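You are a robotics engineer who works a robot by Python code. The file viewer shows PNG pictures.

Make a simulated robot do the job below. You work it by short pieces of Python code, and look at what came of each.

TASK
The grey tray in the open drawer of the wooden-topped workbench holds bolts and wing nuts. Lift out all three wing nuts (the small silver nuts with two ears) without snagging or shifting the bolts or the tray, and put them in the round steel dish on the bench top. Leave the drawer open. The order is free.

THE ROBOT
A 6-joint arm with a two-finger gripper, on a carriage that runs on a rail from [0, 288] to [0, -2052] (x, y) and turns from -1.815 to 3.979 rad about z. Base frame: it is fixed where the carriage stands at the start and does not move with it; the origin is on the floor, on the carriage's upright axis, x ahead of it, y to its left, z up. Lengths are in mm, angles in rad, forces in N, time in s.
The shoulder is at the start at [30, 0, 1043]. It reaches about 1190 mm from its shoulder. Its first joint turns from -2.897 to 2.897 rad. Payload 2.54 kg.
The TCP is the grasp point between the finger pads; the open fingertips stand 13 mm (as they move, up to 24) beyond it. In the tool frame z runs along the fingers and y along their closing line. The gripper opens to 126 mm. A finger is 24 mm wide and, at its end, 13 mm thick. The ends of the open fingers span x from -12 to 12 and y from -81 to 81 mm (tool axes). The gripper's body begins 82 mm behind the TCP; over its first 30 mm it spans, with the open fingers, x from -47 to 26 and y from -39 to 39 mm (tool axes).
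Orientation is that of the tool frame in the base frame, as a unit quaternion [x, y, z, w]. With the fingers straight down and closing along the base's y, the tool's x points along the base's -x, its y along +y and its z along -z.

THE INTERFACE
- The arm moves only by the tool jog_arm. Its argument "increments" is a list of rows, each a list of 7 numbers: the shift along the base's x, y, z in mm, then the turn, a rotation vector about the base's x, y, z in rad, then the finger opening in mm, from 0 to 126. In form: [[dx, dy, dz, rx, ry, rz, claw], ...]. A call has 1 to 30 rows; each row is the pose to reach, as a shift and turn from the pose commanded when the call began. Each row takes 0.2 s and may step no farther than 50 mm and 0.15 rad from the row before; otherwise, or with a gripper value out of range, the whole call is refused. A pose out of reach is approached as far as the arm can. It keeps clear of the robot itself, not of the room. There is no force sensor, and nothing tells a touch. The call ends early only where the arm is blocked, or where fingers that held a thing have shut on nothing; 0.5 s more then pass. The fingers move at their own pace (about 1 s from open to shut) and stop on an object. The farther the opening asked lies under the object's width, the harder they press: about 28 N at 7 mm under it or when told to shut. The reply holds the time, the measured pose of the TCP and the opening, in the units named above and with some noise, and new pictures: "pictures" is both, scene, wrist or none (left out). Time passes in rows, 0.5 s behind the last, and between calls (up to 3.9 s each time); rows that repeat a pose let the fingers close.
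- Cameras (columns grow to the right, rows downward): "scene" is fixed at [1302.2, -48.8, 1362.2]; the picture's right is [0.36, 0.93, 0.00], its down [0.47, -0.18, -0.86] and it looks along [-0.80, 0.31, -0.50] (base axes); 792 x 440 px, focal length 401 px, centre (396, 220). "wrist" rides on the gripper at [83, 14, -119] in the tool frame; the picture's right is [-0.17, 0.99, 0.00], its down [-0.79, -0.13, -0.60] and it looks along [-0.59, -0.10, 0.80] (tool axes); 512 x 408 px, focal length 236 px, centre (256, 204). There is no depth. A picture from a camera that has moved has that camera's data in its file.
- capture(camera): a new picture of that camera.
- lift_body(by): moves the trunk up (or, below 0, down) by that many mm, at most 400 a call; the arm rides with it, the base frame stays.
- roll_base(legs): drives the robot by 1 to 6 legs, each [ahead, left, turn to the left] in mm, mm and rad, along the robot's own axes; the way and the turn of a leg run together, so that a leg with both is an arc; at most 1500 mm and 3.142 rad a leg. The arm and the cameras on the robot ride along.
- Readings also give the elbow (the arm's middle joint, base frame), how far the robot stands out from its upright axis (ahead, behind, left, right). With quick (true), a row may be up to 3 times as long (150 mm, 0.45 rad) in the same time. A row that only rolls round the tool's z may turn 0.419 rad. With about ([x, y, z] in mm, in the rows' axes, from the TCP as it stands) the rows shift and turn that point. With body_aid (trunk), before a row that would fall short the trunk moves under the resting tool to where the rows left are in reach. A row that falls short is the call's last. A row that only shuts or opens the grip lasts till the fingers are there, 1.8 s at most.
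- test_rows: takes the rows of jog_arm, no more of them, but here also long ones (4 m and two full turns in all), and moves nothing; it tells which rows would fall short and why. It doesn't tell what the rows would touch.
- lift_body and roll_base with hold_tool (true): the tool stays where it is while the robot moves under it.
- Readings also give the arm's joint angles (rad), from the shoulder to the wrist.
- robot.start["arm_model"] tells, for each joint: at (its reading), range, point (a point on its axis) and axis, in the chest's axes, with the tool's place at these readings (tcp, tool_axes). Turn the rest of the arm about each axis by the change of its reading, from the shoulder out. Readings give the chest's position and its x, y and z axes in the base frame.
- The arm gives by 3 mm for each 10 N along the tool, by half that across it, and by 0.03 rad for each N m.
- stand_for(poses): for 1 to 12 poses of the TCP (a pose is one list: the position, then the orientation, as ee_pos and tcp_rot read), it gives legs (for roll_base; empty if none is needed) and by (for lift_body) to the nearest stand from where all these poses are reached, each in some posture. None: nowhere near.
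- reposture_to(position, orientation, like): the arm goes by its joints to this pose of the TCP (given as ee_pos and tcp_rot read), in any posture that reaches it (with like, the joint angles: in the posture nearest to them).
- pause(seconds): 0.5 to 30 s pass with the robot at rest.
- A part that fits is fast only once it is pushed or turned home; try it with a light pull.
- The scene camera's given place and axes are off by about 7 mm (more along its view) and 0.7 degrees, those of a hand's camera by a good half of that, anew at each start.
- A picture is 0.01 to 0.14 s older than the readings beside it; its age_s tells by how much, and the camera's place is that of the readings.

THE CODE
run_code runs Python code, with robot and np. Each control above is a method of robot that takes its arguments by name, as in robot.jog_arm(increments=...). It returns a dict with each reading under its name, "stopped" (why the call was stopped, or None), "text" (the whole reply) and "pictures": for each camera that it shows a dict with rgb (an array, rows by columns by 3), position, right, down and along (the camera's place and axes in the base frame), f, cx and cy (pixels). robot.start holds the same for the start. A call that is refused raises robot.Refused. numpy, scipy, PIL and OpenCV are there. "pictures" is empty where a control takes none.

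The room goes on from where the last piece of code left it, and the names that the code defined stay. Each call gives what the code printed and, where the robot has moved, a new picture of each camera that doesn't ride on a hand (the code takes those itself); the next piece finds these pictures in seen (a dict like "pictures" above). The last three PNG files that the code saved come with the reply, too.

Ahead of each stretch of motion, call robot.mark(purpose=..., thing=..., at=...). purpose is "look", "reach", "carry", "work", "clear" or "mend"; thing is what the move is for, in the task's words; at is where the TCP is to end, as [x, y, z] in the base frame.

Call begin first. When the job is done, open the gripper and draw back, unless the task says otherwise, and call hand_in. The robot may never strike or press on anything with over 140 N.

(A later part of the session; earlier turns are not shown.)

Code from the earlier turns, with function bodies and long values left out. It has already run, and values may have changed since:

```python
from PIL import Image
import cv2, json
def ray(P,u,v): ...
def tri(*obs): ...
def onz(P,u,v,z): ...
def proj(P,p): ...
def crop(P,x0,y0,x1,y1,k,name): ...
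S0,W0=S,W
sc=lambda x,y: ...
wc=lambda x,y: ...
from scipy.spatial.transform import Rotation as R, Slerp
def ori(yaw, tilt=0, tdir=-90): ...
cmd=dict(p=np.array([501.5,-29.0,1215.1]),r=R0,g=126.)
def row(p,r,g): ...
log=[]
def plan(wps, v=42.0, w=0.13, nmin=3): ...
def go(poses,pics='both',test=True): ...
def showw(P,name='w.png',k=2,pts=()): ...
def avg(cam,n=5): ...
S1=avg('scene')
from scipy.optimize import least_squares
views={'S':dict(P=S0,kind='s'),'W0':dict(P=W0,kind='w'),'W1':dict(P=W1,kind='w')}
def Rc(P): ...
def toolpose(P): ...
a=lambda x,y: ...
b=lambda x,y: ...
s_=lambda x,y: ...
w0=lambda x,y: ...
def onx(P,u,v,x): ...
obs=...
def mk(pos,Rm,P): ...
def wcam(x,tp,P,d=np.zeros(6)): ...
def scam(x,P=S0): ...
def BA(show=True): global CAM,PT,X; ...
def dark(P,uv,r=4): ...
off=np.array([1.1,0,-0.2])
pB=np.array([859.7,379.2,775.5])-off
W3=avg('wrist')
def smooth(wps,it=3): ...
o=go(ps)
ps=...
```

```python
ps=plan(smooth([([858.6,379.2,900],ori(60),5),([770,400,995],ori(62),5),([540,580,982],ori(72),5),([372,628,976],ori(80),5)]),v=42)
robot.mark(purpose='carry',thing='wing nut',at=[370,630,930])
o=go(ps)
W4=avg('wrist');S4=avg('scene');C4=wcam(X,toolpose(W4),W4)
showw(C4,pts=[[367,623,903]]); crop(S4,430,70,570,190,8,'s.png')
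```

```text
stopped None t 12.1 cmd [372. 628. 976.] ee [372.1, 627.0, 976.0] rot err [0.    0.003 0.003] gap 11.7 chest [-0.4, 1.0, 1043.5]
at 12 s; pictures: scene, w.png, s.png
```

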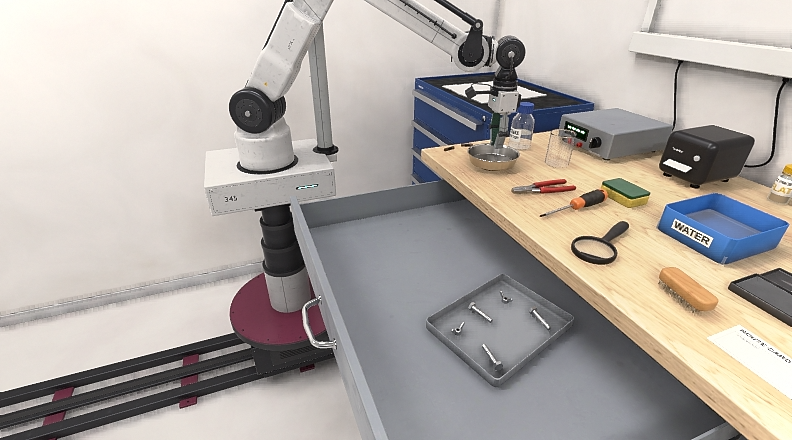

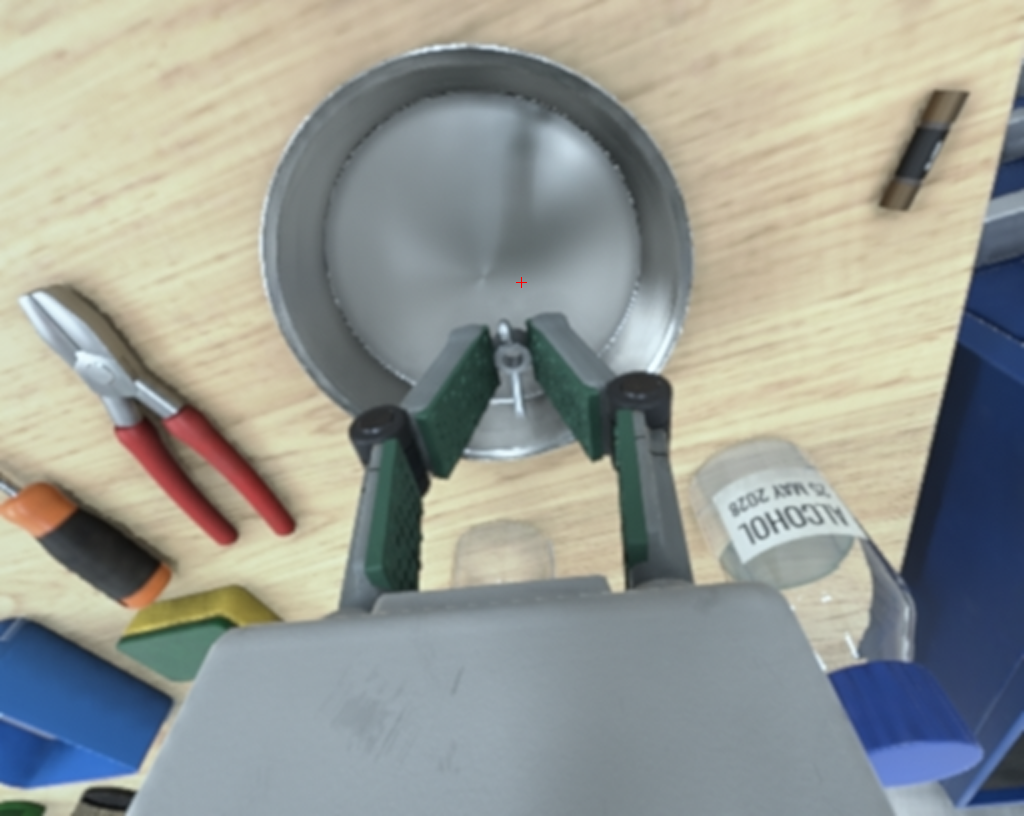

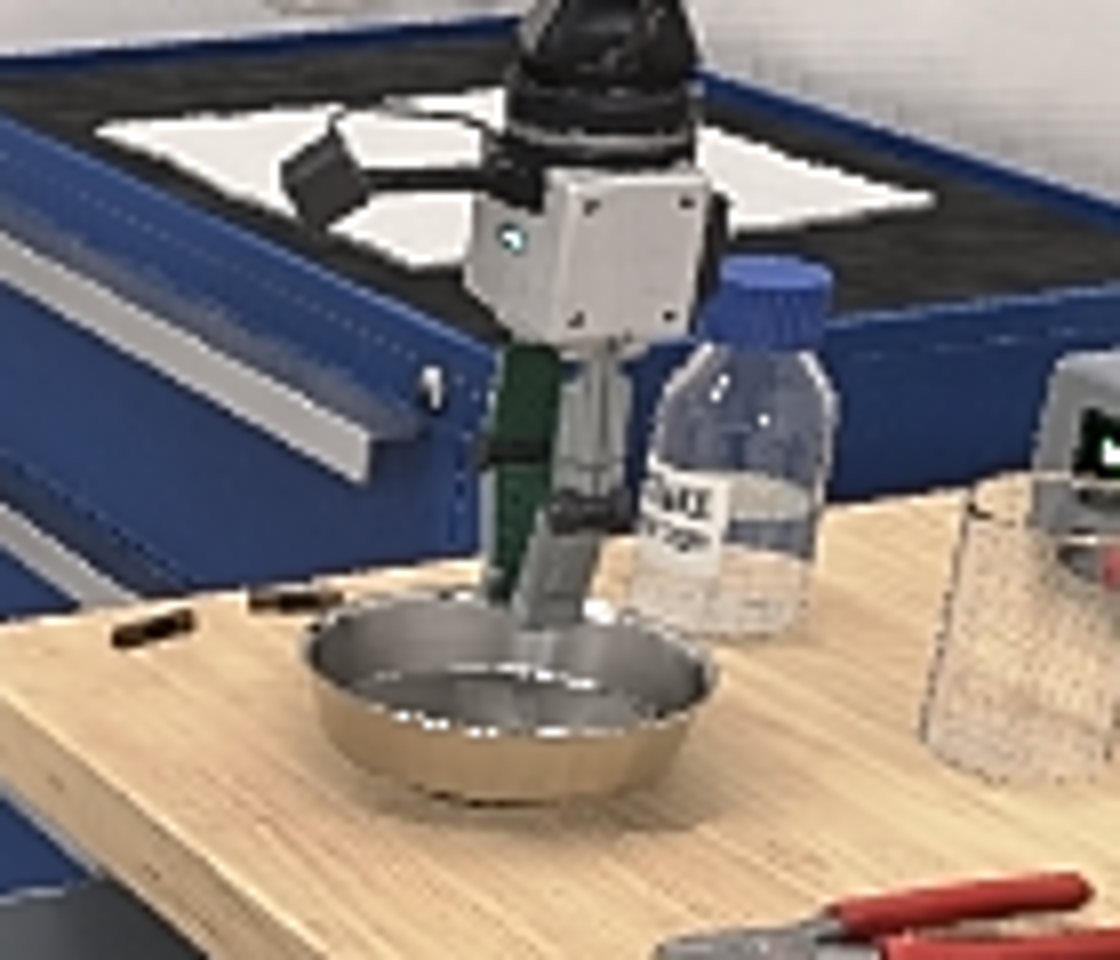

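```python
views['W4']=dict(P=W4,kind='w',tp=toolpose(W4))
s4=lambda x,y:(430+x/8,70+y/8); s0=lambda x,y:(410+x/7,90+y/7)
obs['fuse']={'S':s4(296,599),'W4':(922/2,152/2)}
obs['pl1']={'S':s0(1155,685),'W4':(227/2,537/2)}; obs['pl2']={'S':s0(1088,636),'W4':(286/2,526/2)}
toolobs={'W1':[(460+x/7,190+y/7) for x,y in [(486,320),(638,335),(458,455),(607,468)]],
'W2':[(460+x/7,220+y/7) for x,y in [(441,387),(586,401),(416,508),(557,522)]],
'W3':[(460+x/7,230+y/7) for x,y in [(424,401),(565,415),(400,517),(538,530)]],
'W4':[s4(x,y) for x,y in [(591,206),(687,202),(576,319),(670,316)]]}
def BA(show=True):
    global X,PT,CAM
    names=list(obs); wv=[k for k in views if k!='S']
    p0=np.concatenate([tri(*[(views[k]['P'],*uv) for k,uv in obs[n].items()])[0] for n in names])
    x0=np.r_[np.zeros(12),69,17.5,23.3,np.zeros(6*len(wv)),p0,17,-39,-135,-95]; o_=15+6*len(wv)
    def cams(x):
        C={'S':scam(x)}
        for i,k in enumerate(wv): C[k]=wcam(x,views[k]['tp'],views[k]['P'],x[15+6*i:21+6*i])
        return C
    def res(x):
        C=cams(x); r=[x[:3]/2.5,x[3:6]/0.005,x[6:9]/6,x[9:12]/0.009,[(x[12]-68.5)/2,(x[13]-17.5)/1,(x[14]-23.3)/0.8]]
        for i,k in enumerate(wv):
            d=x[15+6*i:21+6*i]; r+= [d[:3]/0.6,d[3:]/0.002]
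            if k in toolobs:
                p,Rt=views[k]['tp']; Rt=R.from_rotvec(d[3:]).as_matrix()@Rt
                for q,uv in zip([(x[-4],x[-3],x[-2]),(-x[-4],x[-3],x[-2]),(x[-4],x[-3],x[-1]),(-x[-4],x[-3],x[-1])],toolobs[k]): r.append((proj(C['S'],p+d[:3]+Rt@q)-uv)/0.35)
        for i,n in enumerate(names):
            for k,uv in obs[n].items(): r.append((proj(C[k],x[o_+3*i:o_+3*i+3])-uv)/(0.4 if len(n)==1 else 1.0))
        T=wcam(x,(np.zeros(3),np.eye(3)),W0)
        for p,uv in [((11.7,-x[13],x[14]),b(226,592)),((-11.7,-x[13],x[14]),b(281,822)),((11.7,x[13],x[14]),b(636,535)),((11.7,-x[12],13),(90+236/4,130+211/4)),((-11.7,-x[12],13),(90+292/4,130+320/4)),((11.7,x[12],13),(90+1110/4,130+80/4))]:
            r.append((proj(T,p)-uv)/0.8)
        p,Rt=views['W0']['tp']
        for q,uv in [((-11.7,-x[12],13),(207.8,89.8)),((-11.7,x[12],13),(289.7,83.7))]: r.append((proj(C['S'],p+Rt@q)-uv)/0.7)
        p,Rt=views['W1']['tp']
        for q,uv in [((12,-28,21),(460+398/7,190+799/7)),((-12,-28,21),(460+500/7,190+808/7))]: r.append((proj(C['S'],p+Rt@q)-uv)/np.array([0.8,2]))
        return np.concatenate(r)
    s=least_squares(res,x0,loss='soft_l1',x_scale='jac',max_nfev=40); X=s.x; CAM=cams(X)
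    sd=np.sqrt(np.diag(np.linalg.pinv(s.jac.T@s.jac)))
    PT={n:X[o_+3*i:o_+3*i+3] for i,n in enumerate(names)}
    if show:
        print('cost',s.cost,len(s.fun),'max',np.abs(s.fun).max(),'wrist',X[:3].round(1),X[3:6].round(4),'scene',X[6:9].round(1),X[9:12].round(4),X[12:15].round(1),X[-4:].round(1))
        for i,n in enumerate(names): print(n,PT[n].round(1),sd[o_+3*i:o_+3*i+3].round(1))
BA()
rimW=[(262,245),(470,45),(691,260),(495,458),(310,117),(620,105),(300,362),(665,365)]
rimS=[s4(305,650),s4(717,675),s4(540,732),s4(405,716),s4(460,597),s4(660,717)]
flW=[(326,235),(480,92),(639,250),(500,402),(370,132),(590,133),(350,332),(612,343)]
flS=[s4(510,668),s4(580,681),s4(385,676),s4(440,667)]
def circ(Wp,Sp,z0):
    def f(x):
        r=[]
        for P,uv,s in [(CAM['W4'],(u/2,v/2),1) for u,v in Wp]+[(CAM['S'],uv,3) for uv in Sp]:
            o,d=ray(P,*uv); p=o+d*(x[2]-o[2])/d[2]; r.append((np.linalg.norm(p[:2]-x[:2])-x[3])/s)
        return r
    s=least_squares(f,[380,615,z0,65]); return s.x.round(1),np.round(s.fun,1)
print(circ(rimW,rimS,935)); print(circ(flW,flS,905))
print(onz(CAM['W4'],242,138.5,904))
```

```text
cost 12.958580231868696 187 max 1.7277862902006973 wrist [-1.  -0.3 -2.3] [ 0.0017 -0.0044 -0.0002] scene [ 6.6 -5.4  3.5] [-0.0001 -0.0073  0.0025] [70.9 17.6 23. ] [  17.1  -35.6 -131.9  -93.7]
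A [763.2 422.8 758.1] [0.8 1.1 1.7]
B [860.  379.1 757.7] [0.7 0.8 1.7]
b1t [808.4 356.3 757.5] [0.8 1.1 3.3]
b3t [860.4 305.8 758. ] [1.  0.8 2.5]
cfar [698.5 454.7 771.9] [1.6 2.  3. ]
cnear [943.8 278.5 769.2] [1.3 1.1 2.1]
B1 [851.9 364.6 768.4] [0.9 1.1 2.7]
B2 [867.5 391.5 767.7] [1.  1.3 2.5]
A1 [747.8 419.1 768.1] [1.2 1.7 2.7]
A2 [778.4 425.2 769.1] [0.9 1.9 3. ]
h1 [662.6  29.1 799.2] [2.3 1.7 2.8]
h2 [790.1  28.4 796.9] [2.4 1.9 2.9]
fuse [212.5 624.7 902.8] [3.9 2.4 5.3]
pl1 [600.3 722.  904.7] [2.2 2.1 2.2]
pl2 [558.5 726.  904.4] [2.6 2.5 2.7]
(array([380. , 612.8, 939.1,  74.5]), array([ 0.4,  0.3, -0.1, -0. ,  0. , -0. ,  0.5,  1.4, -0.4, -0.3, -1.3,
       -0.2, -3.7, -1.5]))
(array([380.2, 613.2, 911. ,  63.6]), array([-0.9, -0.3, -0.7, -0.5,  0.1,  0.8,  1. ,  0.4,  0.2, -0. , -0.3,
        0. ]))
[381.1 615.3 904. ]
at 12 s; pictures: none, as the robot has not moved
```

```python
g=W4['rgb'][118:160,222:264].astype(float).mean(2); g=((g-g.min())/(g.max()-g.min())*255).astype(np.uint8)
Image.fromarray(g).resize((840,840),Image.BICUBIC).save('w.png')
k=16; im=cv2.resize(S1['rgb'][135:178,462:526] if False else S0['rgb'][135:178,462:526],None,fx=k,fy=k,interpolation=cv2.INTER_CUBIC)
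for (z,r,c) in [(939,74.5,(255,0,0)),(900,60,(0,255,0)),(904,63,(0,0,255))]:
    for t in np.linspace(0,2*np.pi,80):
        u=(proj(CAM['S'],[380+r*np.cos(t),613+r*np.sin(t),z])-[462,135])*k; cv2.circle(im,(int(u[0]),int(u[1])),2,c,-1)
Image.fromarray(im).save('s.png')
```

```text
at 12 s; pictures: w.png, s.png
```

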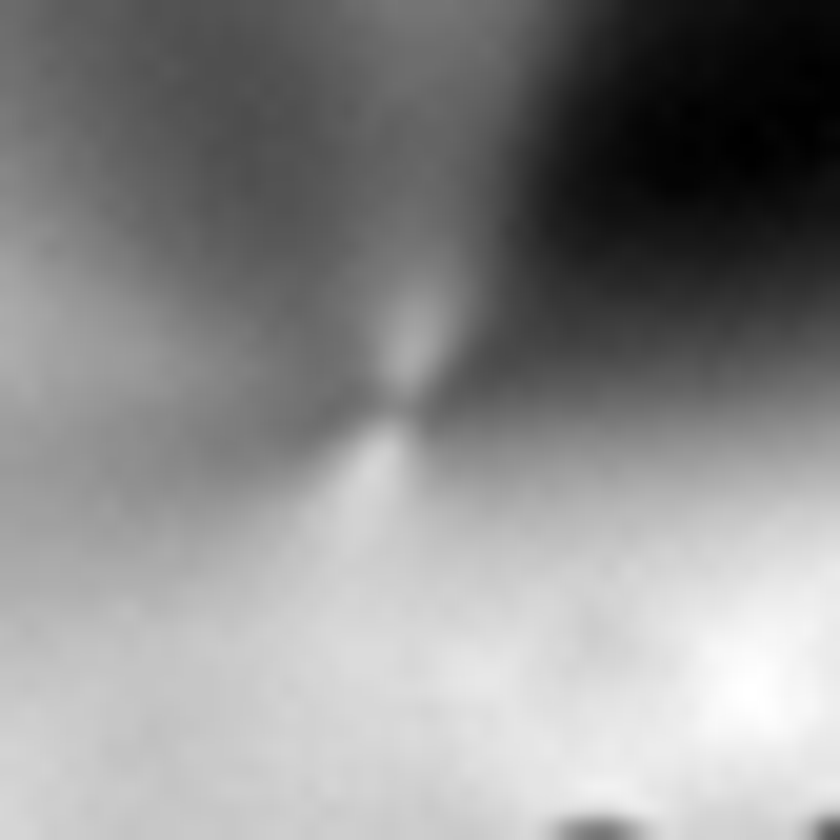

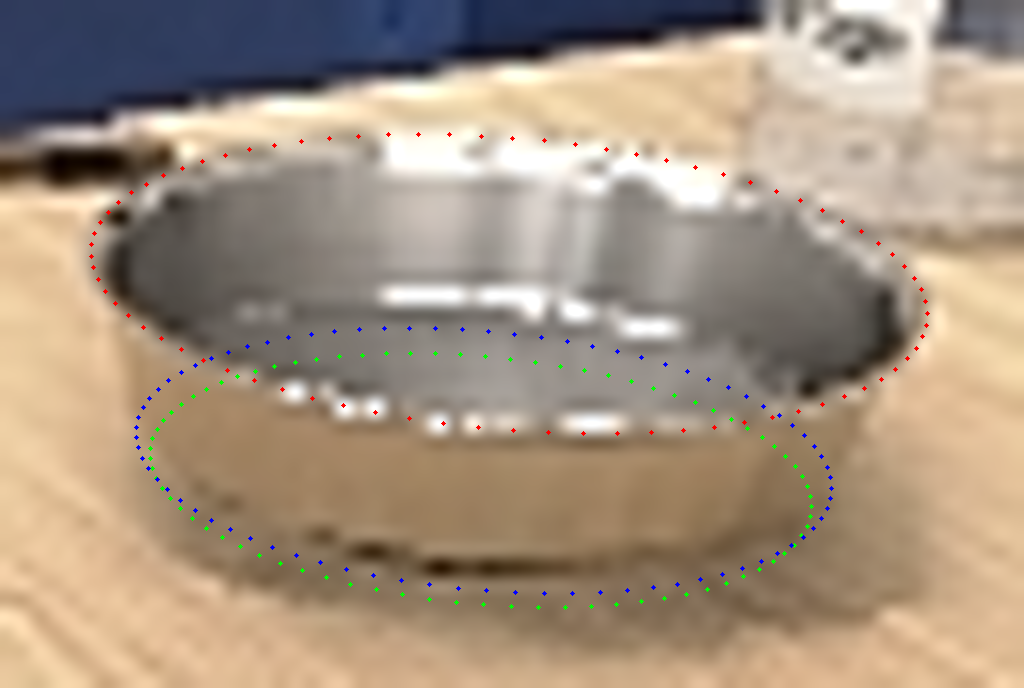

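```python
pC=onz(CAM['S'],*dark(S4,s_(336,488),2.2),758); c1,c2=[onz(CAM['S'],*s_(x,y),768.3) for x,y in [(297,491),(377,436)]]
print('C',pC,onz(CAM['S'],*s_(336,488),758),(c1+c2)/2,np.degrees(np.arctan2(*(c2-c1)[1::-1])))
N1=np.array([362,630,936.5])
robot.mark(purpose='carry',thing='wing nut',at=list(map(float,N1)))
o=go(plan([(N1,ori(80),5)],v=18),pics='wrist')
Wa=o['pictures']['wrist']
robot.mark(purpose='clear',thing='wing nut',at=list(map(float,N1)))
o=go([(N1,ori(80),28)])
W5=avg('wrist',3);C5=wcam(X,toolpose(W5),W5)
showw(C5,pts=[[380.2+63.6*np.cos(t),613.2+63.6*np.sin(t),911] for t in np.linspace(0,6.28,16)])
Image.fromarray(np.hstack([P['rgb'][130:240,200:320] for P in (W4,Wa,W5)])).resize((1440,440),Image.BICUBIC).save('w2.png')
```

```text
C [807.4 277.  758. ] [807.3 277.4 758. ] [807.45 276.85 768.3 ] 108.54264752975037
stopped None t 13.4 cmd [362.  630.  936.5] ee [362.8, 628.2, 939.0] rot err [0.    0.003 0.003] gap 11.7 chest [-0.5, 0.7, 1043.6]
stopped None t 13.9 cmd [362.  630.  936.5] ee [361.7, 628.8, 936.8] rot err [0.    0.003 0.003] gap 26.3 chest [-0.5, 0.9, 1043.5]
at 14 s; pictures: scene, w.png, w2.png
```

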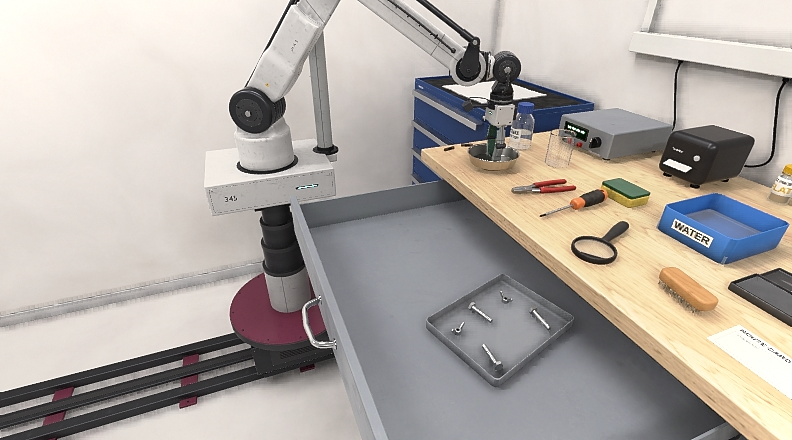

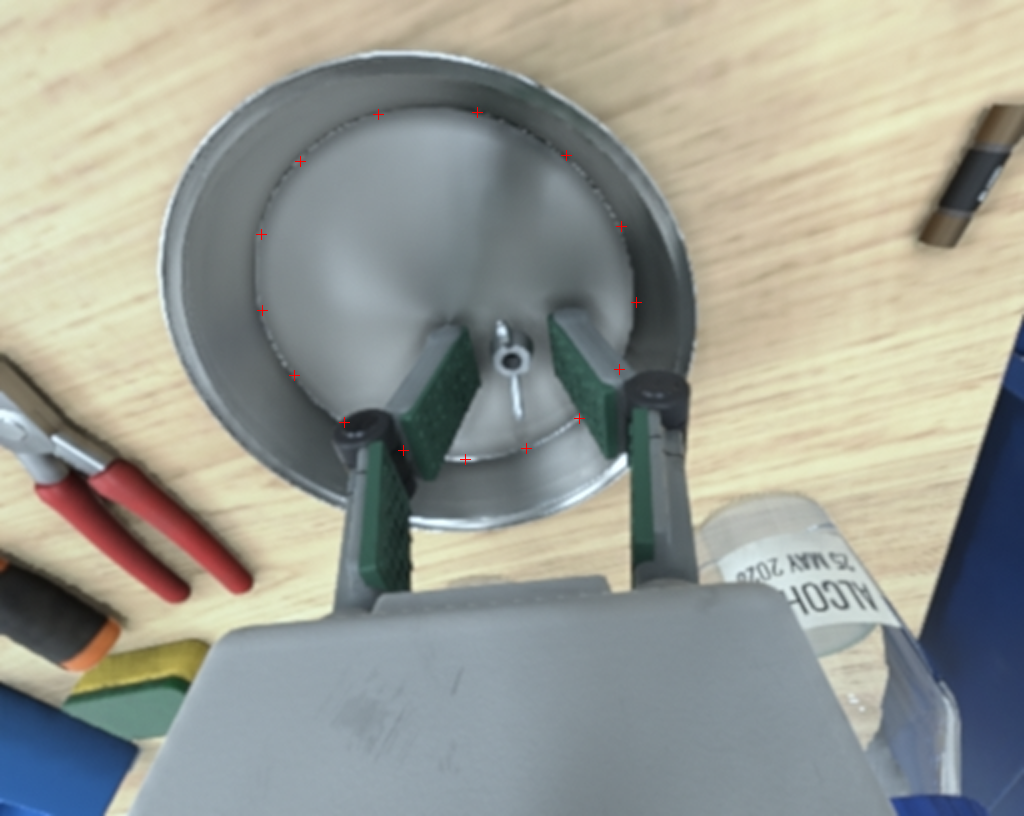

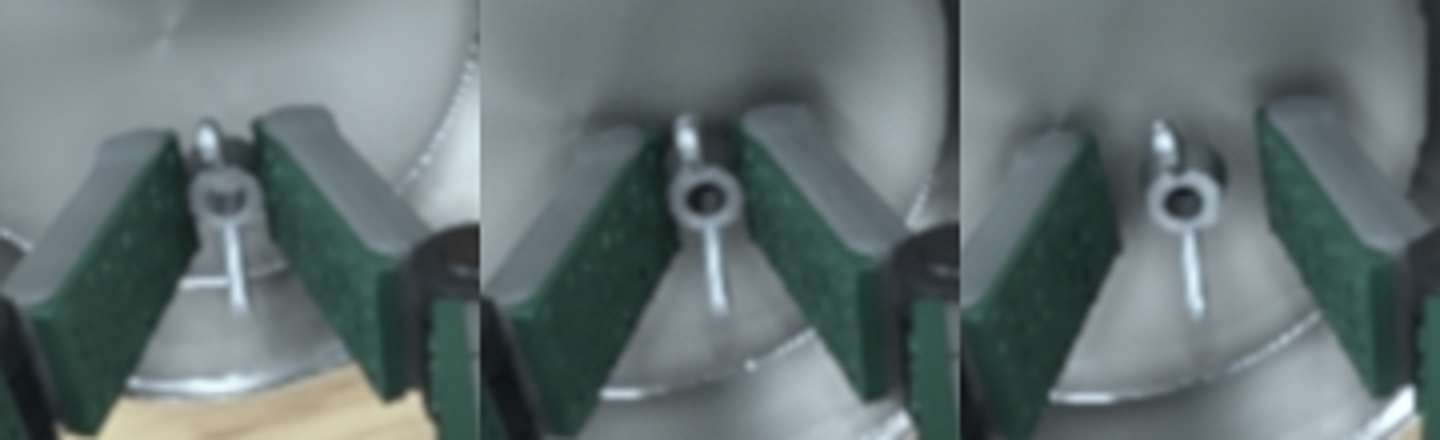

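```python
pC=np.array([807.4,277.2,803])-off
ps=plan(smooth([([366,630,985],ori(80),28),([540,570,990],ori(86),30),([pC[0],pC[1]+8,985],ori(106),32),(pC,ori(108.5),32)]),v=42)
for p,r,g in ps: print(p.round(0),end=' ')
robot.mark(purpose='reach',thing='wing nut',at=[807,277,776])
o=go(ps)
W6=avg('wrist');S6=avg('scene');C6=wcam(X,toolpose(W6),W6); print(toolpose(W6)[0])
showw(C6,pts=[[807.4,277.2,758],c1,c2,PT['A'],PT['b1t'],PT['b3t']]); crop(W6,200,90,330,220,8,'w2.png')
```

```text
[363. 630. 950.] [374. 627. 974.] [411. 614. 984.] [450. 601. 987.] [488. 585. 988.] [522. 563. 989.] [555. 539. 989.] [587. 513. 989.] [617. 485. 988.] [646. 456. 988.] [674. 426. 987.] [702. 396. 986.] [730. 366. 981.] [757. 337. 972.] [782. 309. 956.] [799. 290. 924.] [806. 281. 885.] [806. 279. 844.] [806. 278. 817.] [806. 277. 803.] stopped None t 18.4 cmd [806.3 277.2 803.2] ee [806.8, 275.2, 803.2] rot err [ 0.003  0.    -0.005] gap 29.7 chest [-0.3, 1.0, 1043.5]
[807.59540927 274.86596157 802.71665028]
at 18 s; pictures: scene, w.png, w2.png
```

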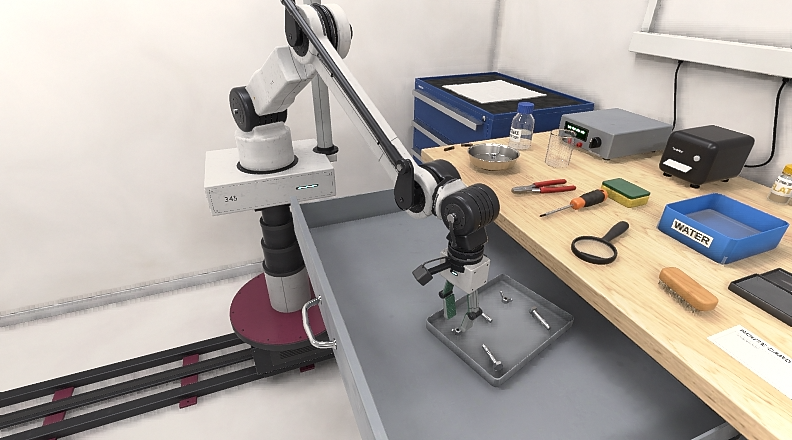

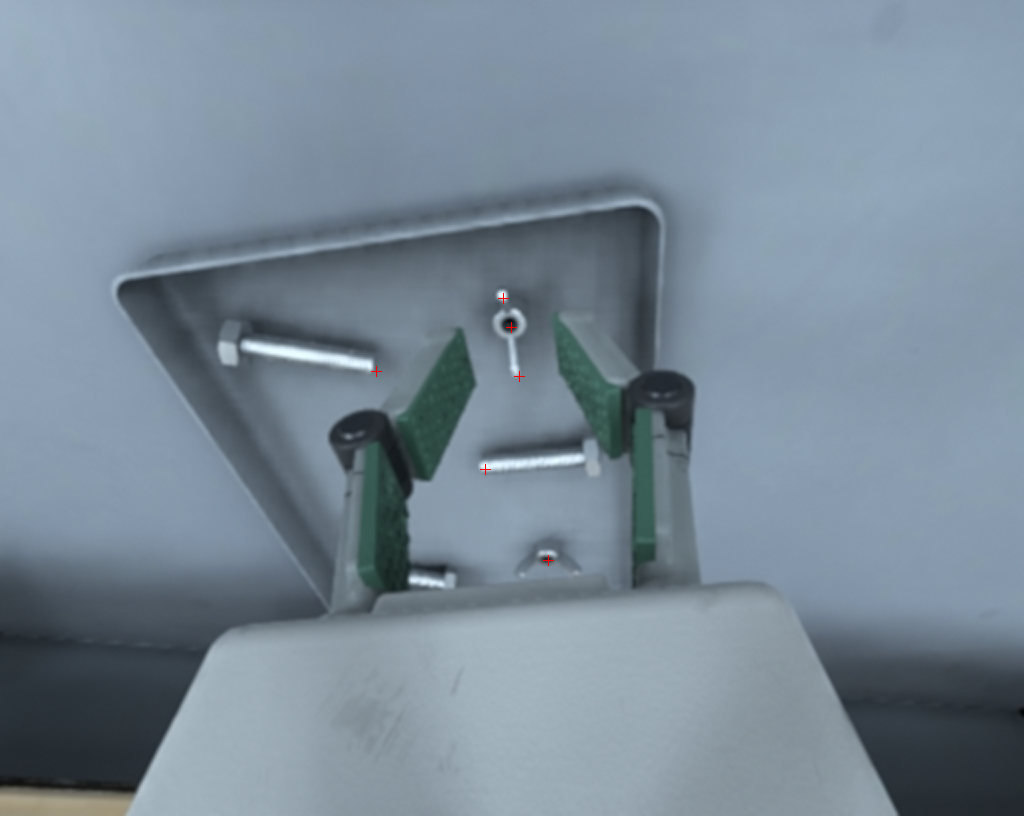

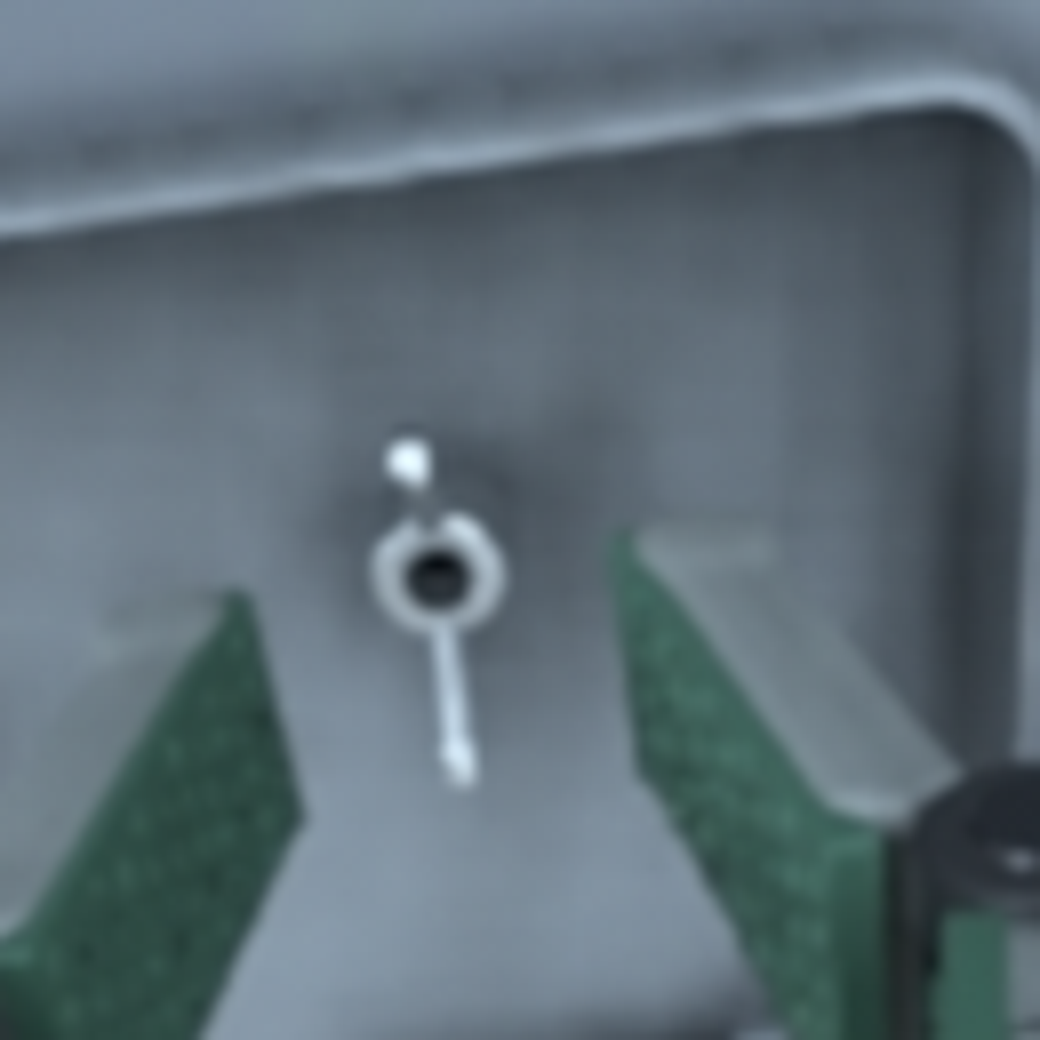

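```python
hC=onz(C6,*b(438,576),758); d=hC[:2]-toolpose(W6)[0][:2]; print(hC,d)
gC=np.array([*(cmd['p'][:2]+d),775.8])
o=go(plan([(gC,ori(108.5),32)],v=15)+[(gC,ori(108.5),32),(gC,ori(108.5),5)])
W7=o['pictures']['wrist']
showw(W7); crop(W7,200,120,330,250,8,'w2.png')
```

```text
[808.6 275.7 758. ] [1.00459073 0.83403843]
stopped None t 20.3 cmd [807.3 278.  775.8] ee [807.5, 276.5, 775.9] rot err [ 0.003  0.    -0.005] gap 11.8 chest [-0.4, 1.0, 1043.5]
at 20 s; pictures: scene, w.png, w2.png
```

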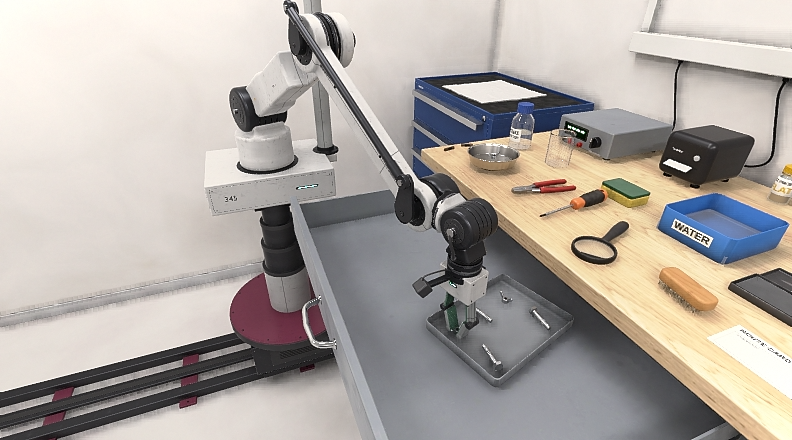

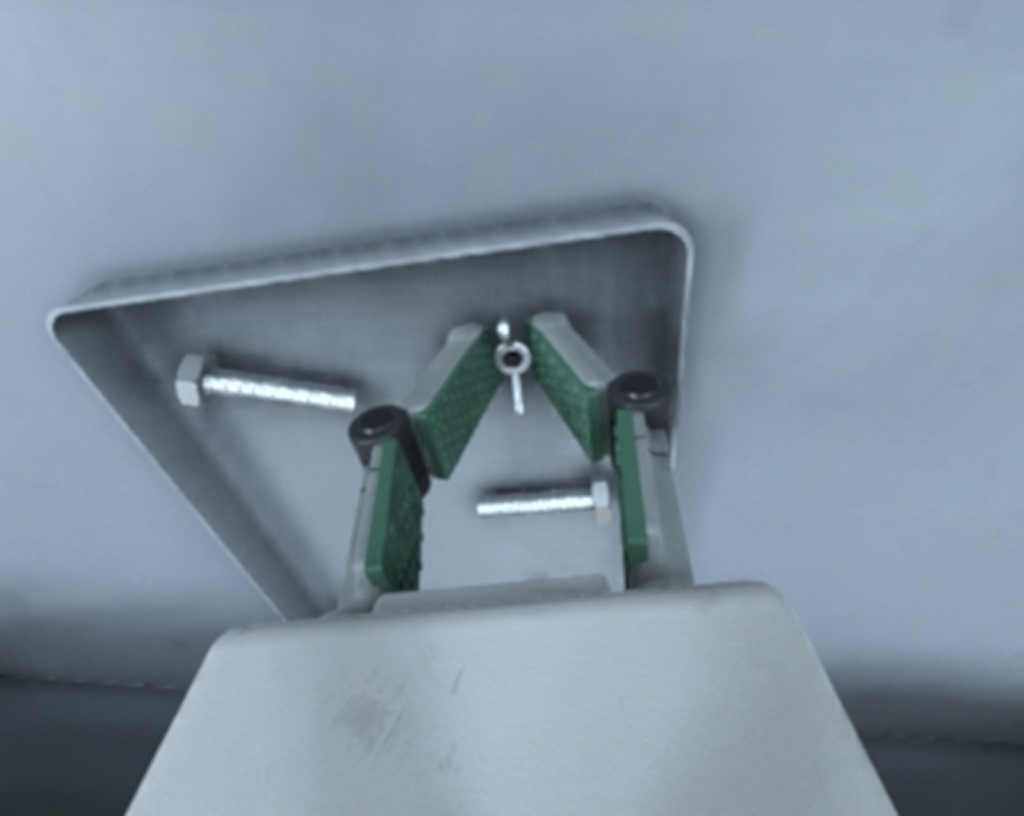

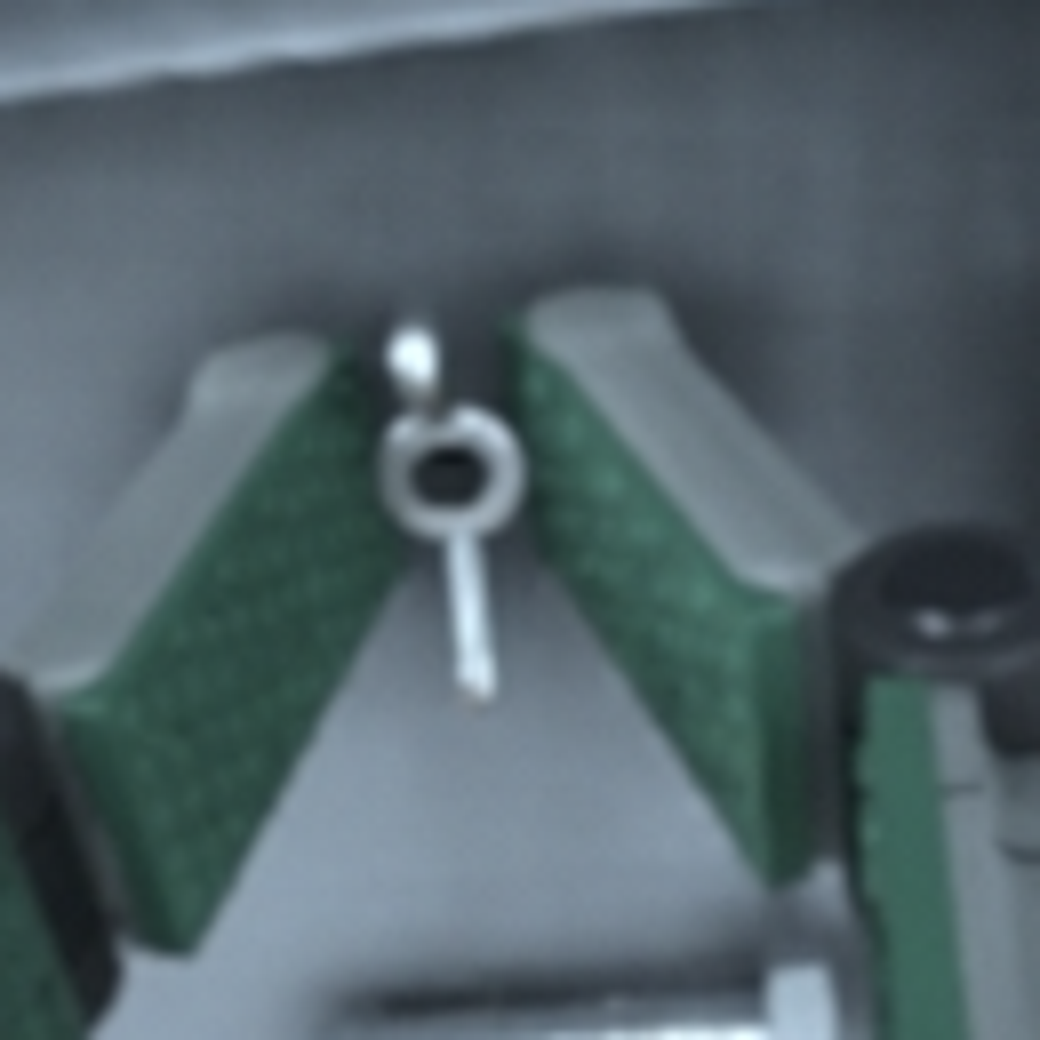

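```python
N2=np.array([403,627,938.])
ps=plan(smooth([([gC[0],gC[1],900],ori(108.5),5),([740,360,998],ori(103),5),([540,570,998],ori(86),5),([420,622,992],ori(80),5),([403,627,972],ori(80),5),(N2,ori(80),5)]),v=40)
ps=ps[:-1]+[(N2+[0,0,4],ori(80),5),(N2,ori(80),5)]
for p,r,g in ps: print(p.round(0),end=' ')
robot.mark(purpose='carry',thing='wing nut',at=list(map(float,N2)))
o=go(ps)
showw(o['pictures']['wrist'])
```

```text
[807. 278. 789.] [807. 278. 814.] [806. 279. 852.] [801. 286. 890.] [789. 300. 923.] [772. 320. 951.] [752. 345. 971.] [728. 372. 984.] [702. 399. 992.] [676. 427. 996.] [650. 455. 998.] [623. 482. 998.] [596. 509. 998.] [568. 535. 998.] [538. 560. 997.] [507. 582. 996.] [473. 599. 995.] [438. 614. 991.] [407. 626. 976.] [403. 627. 951.] [403. 627. 942.] [403. 627. 938.] stopped None t 25.2 cmd [403. 627. 938.] ee [402.6, 624.8, 938.4] rot err [ 0.002  0.001 -0.001] gap 11.8 chest [-0.5, 0.9, 1043.6]
at 25 s; pictures: scene, w.png
```

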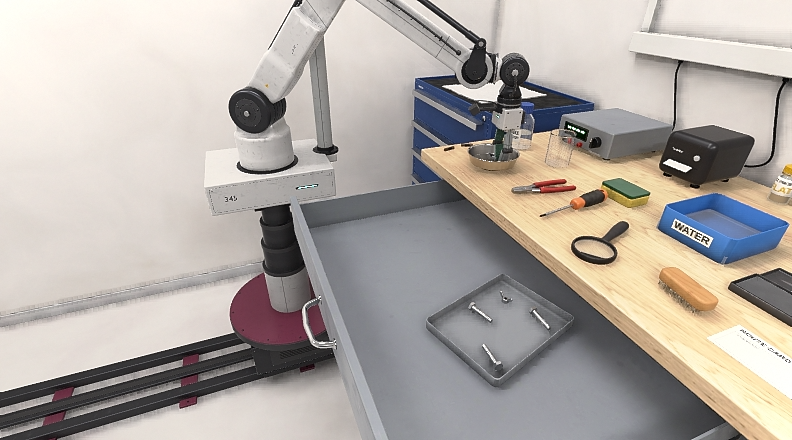

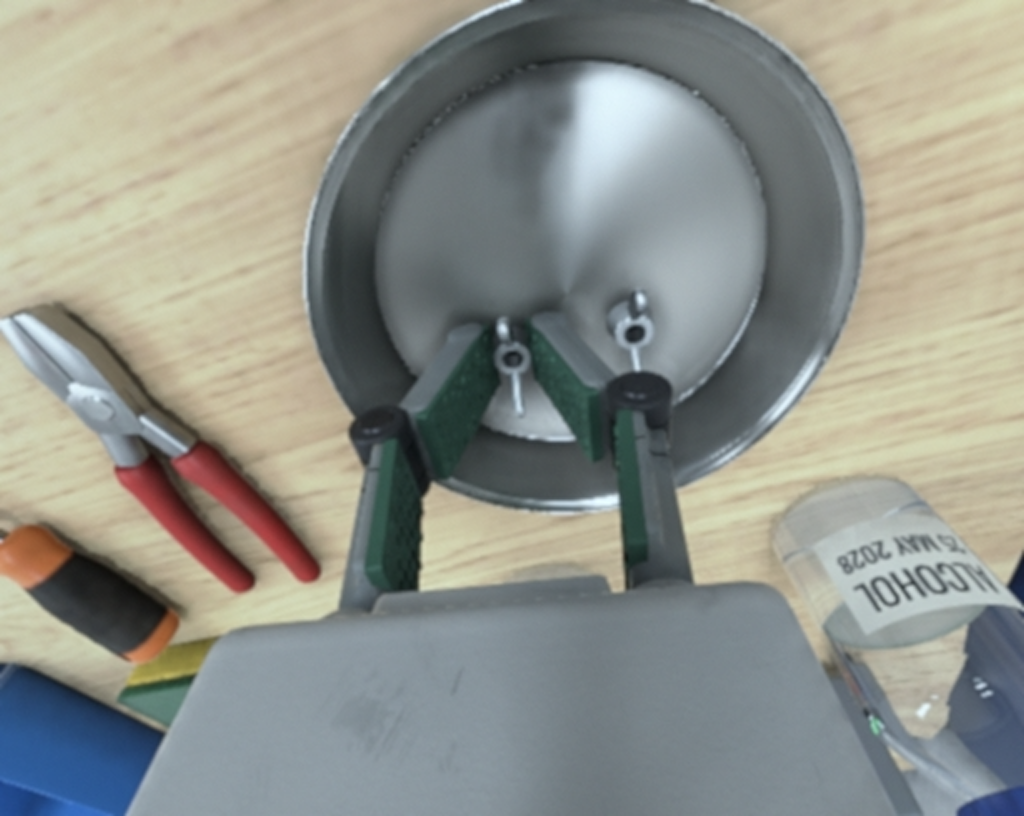

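```python
for z in (855,860,865,870,875): print('lower edge',z,onz(CAM['W1'],497/2,583/2,z),onz(CAM['W1'],512,318/2,z),onz(CAM['W2'],412,332,z),onz(CAM['W2'],512,303,z),onz(CAM['W3'],444,391.5,z),onz(C6,0,393,z))
for z in (895,900,905): print('top edge',z,onz(CAM['W1'],511,212,z),onz(CAM['W1'],352,276,z),onz(CAM['S'],590,260+205/7,z),onz(CAM['S'],410+1010/7,260,z),onz(CAM['W0'],500,110+650/8,z))
rA=ori(3,5,-87)
tip=np.array([763.2,422.8,752.6]); gA=tip-rA.apply([0,0,24]); print(gA)
offA=np.array([1.0,-1.5,-0.2])
hA=gA-rA.apply([0,0,27])-offA
psA=plan(smooth([([404,626,990],ori(80),26),([560,540,998],ori(55),26),([hA[0],385,990],ori(8,4,-87),28),([hA[0],400,870],rA,28),(hA,rA,28)]),v=40)
psA=[(p,r,max(g,26)) for p,r,g in psA]
hand=np.array([[x,y,z] for x in (-47,26) for y in (-39,39) for z in np.arange(-82,-170,-5)]+[[x,y,z] for x in (-14,14) for y in (-45,45) for z in np.arange(-20,-82,-5)]+[[x,s*(28+(24-z)*.38),z] for x in (-12,12) for s in (-1,1) for z in np.arange(24,-20,-4)])
def clear(p,r,ye=468,zt=903,zb=855):
    q=p+r.apply(hand); dy=np.clip(ye-q[:,1],0,None); dz=np.maximum(np.clip(q[:,2]-zt,0,None),np.clip(zb-q[:,2],0,None)); return np.hypot(dy,dz).min()
for p,r,g in psA+[(gA,rA,0)]: print(p.round(0),round(clear(p,r)),end='; ')
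print(robot.test_rows(increments=[row(*q) for q in psA+[(gA,rA,28)]])['text'])
```

```text
lower edge 855 [953.5 484.7 855. ] [715.2 484.2 855. ] [829.2 493.6 855. ] [776.7 493.7 855. ] [828.4 504.6 855. ] [1016.6  501.5  855. ]
lower edge 860 [948.2 479.  860. ] [718.1 478.5 860. ] [827.6 480.6 860. ] [778.8 480.7 860. ] [825.6 481.7 860. ] [1002.5  479.2  860. ]
lower edge 865 [942.9 473.2 865. ] [721.  472.8 865. ] [826.  467.6 865. ] [781.  467.7 865. ] [822.9 458.8 865. ] [988.3 456.8 865. ]
lower edge 870 [937.6 467.5 870. ] [723.9 467.1 870. ] [824.4 454.6 870. ] [783.2 454.7 870. ] [820.1 436.  870. ] [974.1 434.5 870. ]
lower edge 875 [932.3 461.7 875. ] [726.8 461.3 875. ] [822.7 441.7 875. ] [785.4 441.7 875. ] [817.4 413.1 875. ] [959.9 412.1 875. ]
top edge 895 [744.  477.4 895. ] [840.9 473.  895. ] [919.5 469.4 895. ] [825.7 469.4 895. ] [802.5 477.3 895. ]
top edge 900 [746.6 469.8 900. ] [838.9 465.6 900. ] [923.7 463.9 900. ] [830.8 463.8 900. ] [798.2 471.7 900. ]
top edge 905 [749.3 462.2 905. ] [836.9 458.2 905. ] [927.8 458.3 905. ] [835.9 458.3 905. ] [793.8 466.1 905. ]
[763.3094731  420.71112883 776.50867275]
[403. 627. 951.] 24; [410. 623. 975.] 48; [441. 606. 990.] 63; [475. 587. 994.] 67; [509. 567. 995.] 68; [543. 547. 996.] 69; [575. 525. 996.] 69; [607. 502. 996.] 68; [639. 479. 995.] 67; [670. 455. 994.] 68; [701. 432. 990.] 64; [731. 410. 980.] 61; [756. 394. 956.] 53; [762. 394. 918.] 40; [762. 400. 880.] 24; [762. 409. 841.] 15; [762. 416. 816.] 9; [762. 420. 804.] 7; [763. 421. 777.] 8; every row is in reach
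at 25 s; pictures: scene
```

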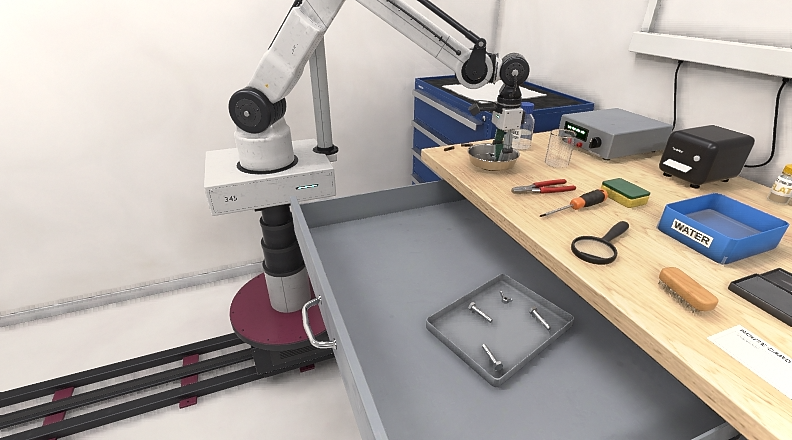

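```python
robot.mark(purpose='clear',thing='wing nut',at=list(map(float,N2)))
o=go([(N2,ori(80),26)],pics=None)
robot.mark(purpose='reach',thing='wing nut',at=[763,421,777])
psA=[(p,r,26 if i<5 else 30) for i,(p,r,g) in enumerate(psA)]
o=go(psA)
W8=avg('wrist');S8=avg('scene');C8=wcam(X,toolpose(W8),W8); print(toolpose(W8)[0])
showw(C8,pts=[PT['A'],PT['A1'],PT['A2'],PT['b1t'],PT['b3t']]); crop(W8,200,90,330,220,8,'w2.png'); crop(S8,450,170,590,330,6,'s.png')
```

```text
stopped None t 25.7 cmd [403. 627. 938.] ee [404.3, 624.9, 937.9] rot err [ 0.002  0.001 -0.001] gap 24.7 chest [-0.4, 1.0, 1043.5]
stopped None t 29.9 cmd [762.4 419.9 803.6] ee [763.0, 418.5, 804.8] rot err [-0.001 -0.002 -0.004] gap 28.8 chest [-0.4, 1.0, 1043.5]
[763.39282946 416.86675954 804.07846525]
at 30 s; pictures: scene, w.png, w2.png, s.png
```

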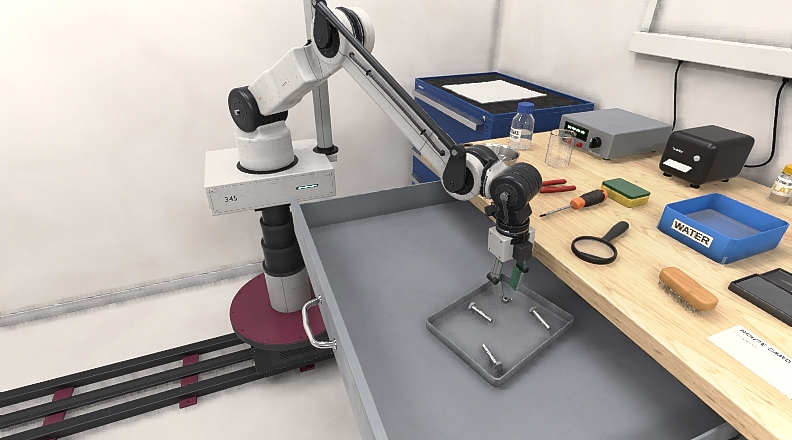

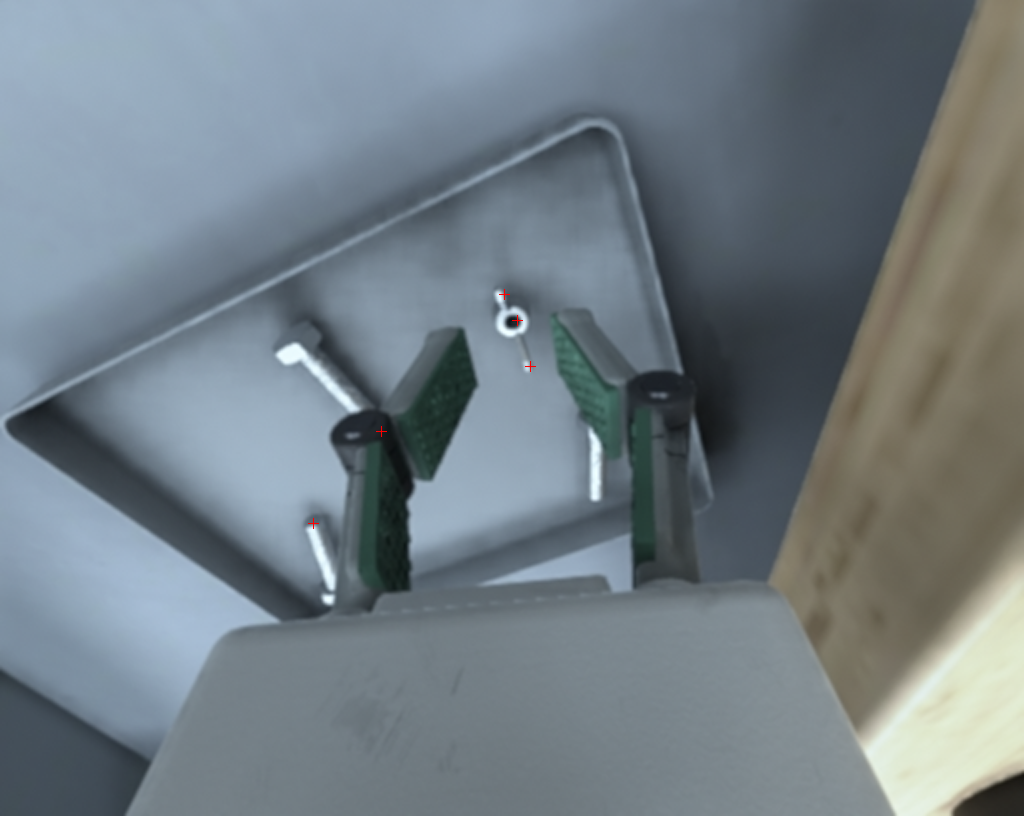

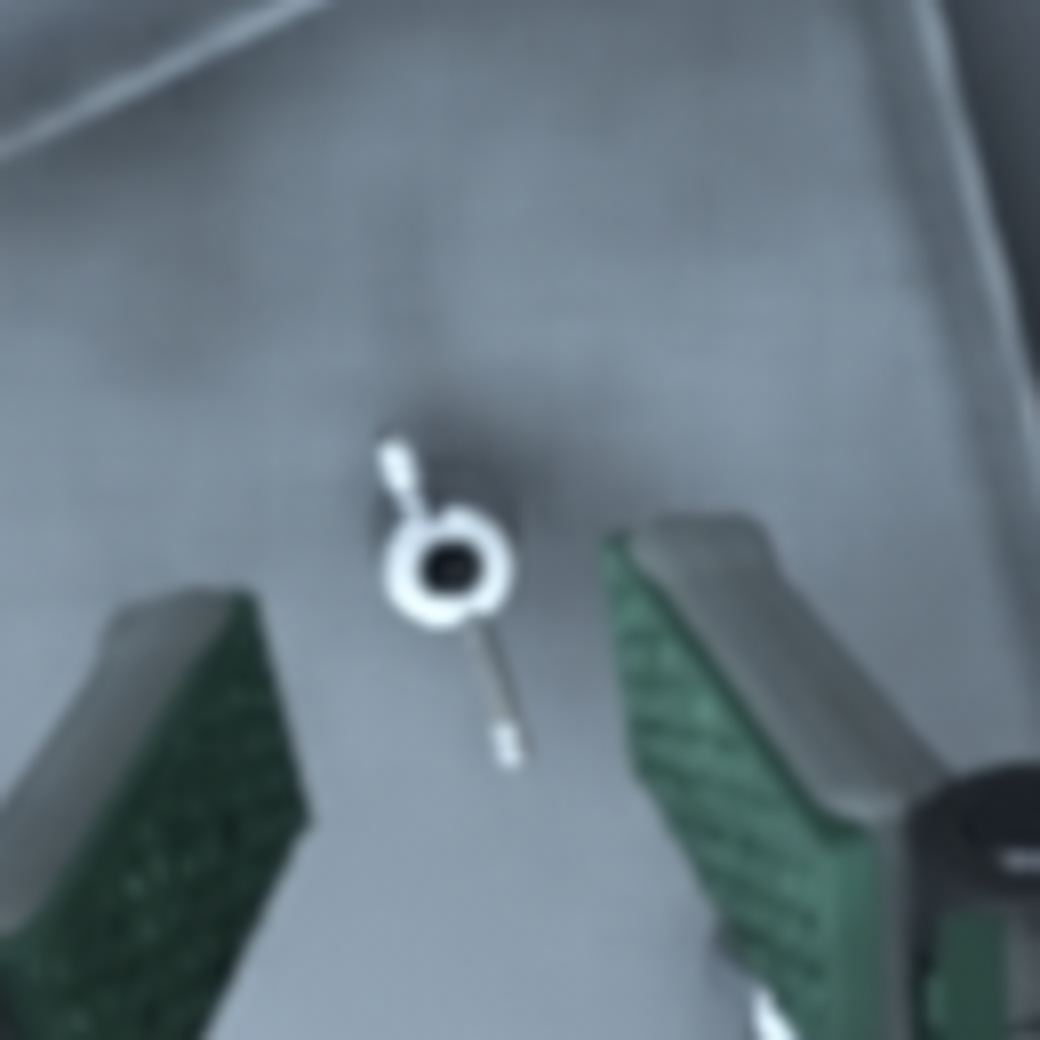

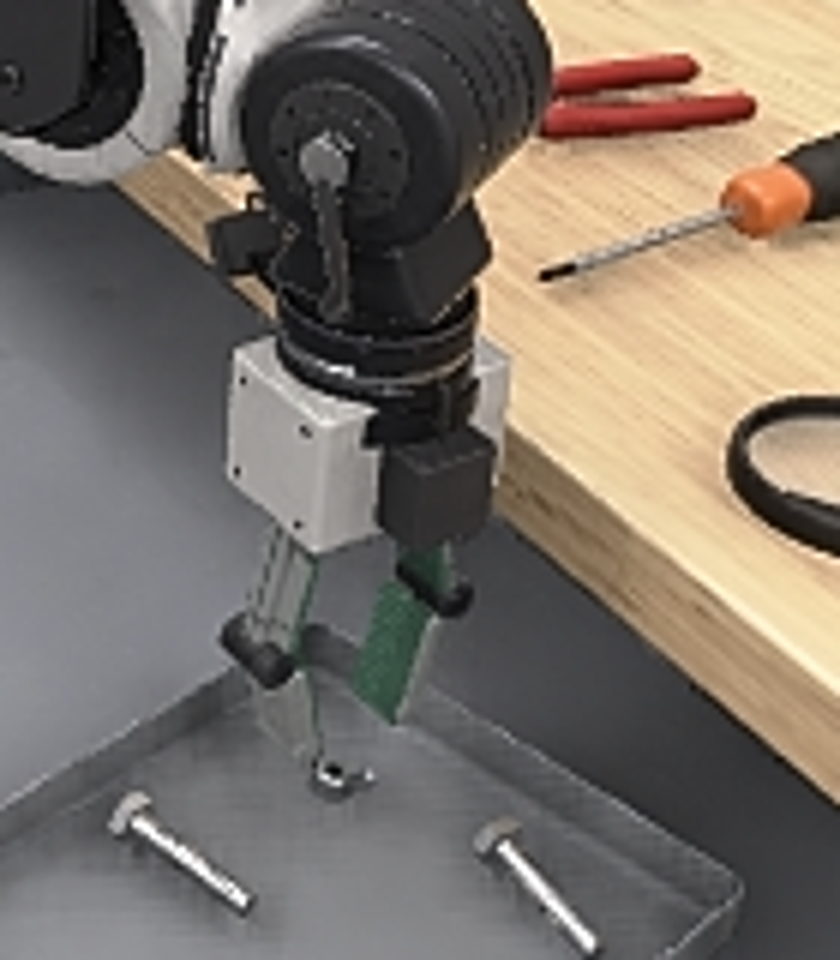

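```python
h=onz(C8,*b(450,567),758); tp=toolpose(W8)[0]
gA=np.array([h[0],h[1],752.4])-rA.apply([0,0,24])-(tp-cmd['p']); print(h,gA)
o=go(plan([(gA,rA,30)],v=15)+[(gA,rA,30),(gA,rA,5)])
W9=o['pictures']['wrist']
showw(W9); crop(W9,200,120,330,250,8,'w2.png')
```

```text
[763.7 420.9 758. ] [762.84927398 421.80551805 775.83613711]
stopped None t 31.7 cmd [762.8 421.8 775.8] ee [762.6, 419.9, 777.4] rot err [-0.001 -0.    -0.002] gap 11.5 chest [-0.4, 1.0, 1043.5]
at 32 s; pictures: scene, w.png, w2.png
```

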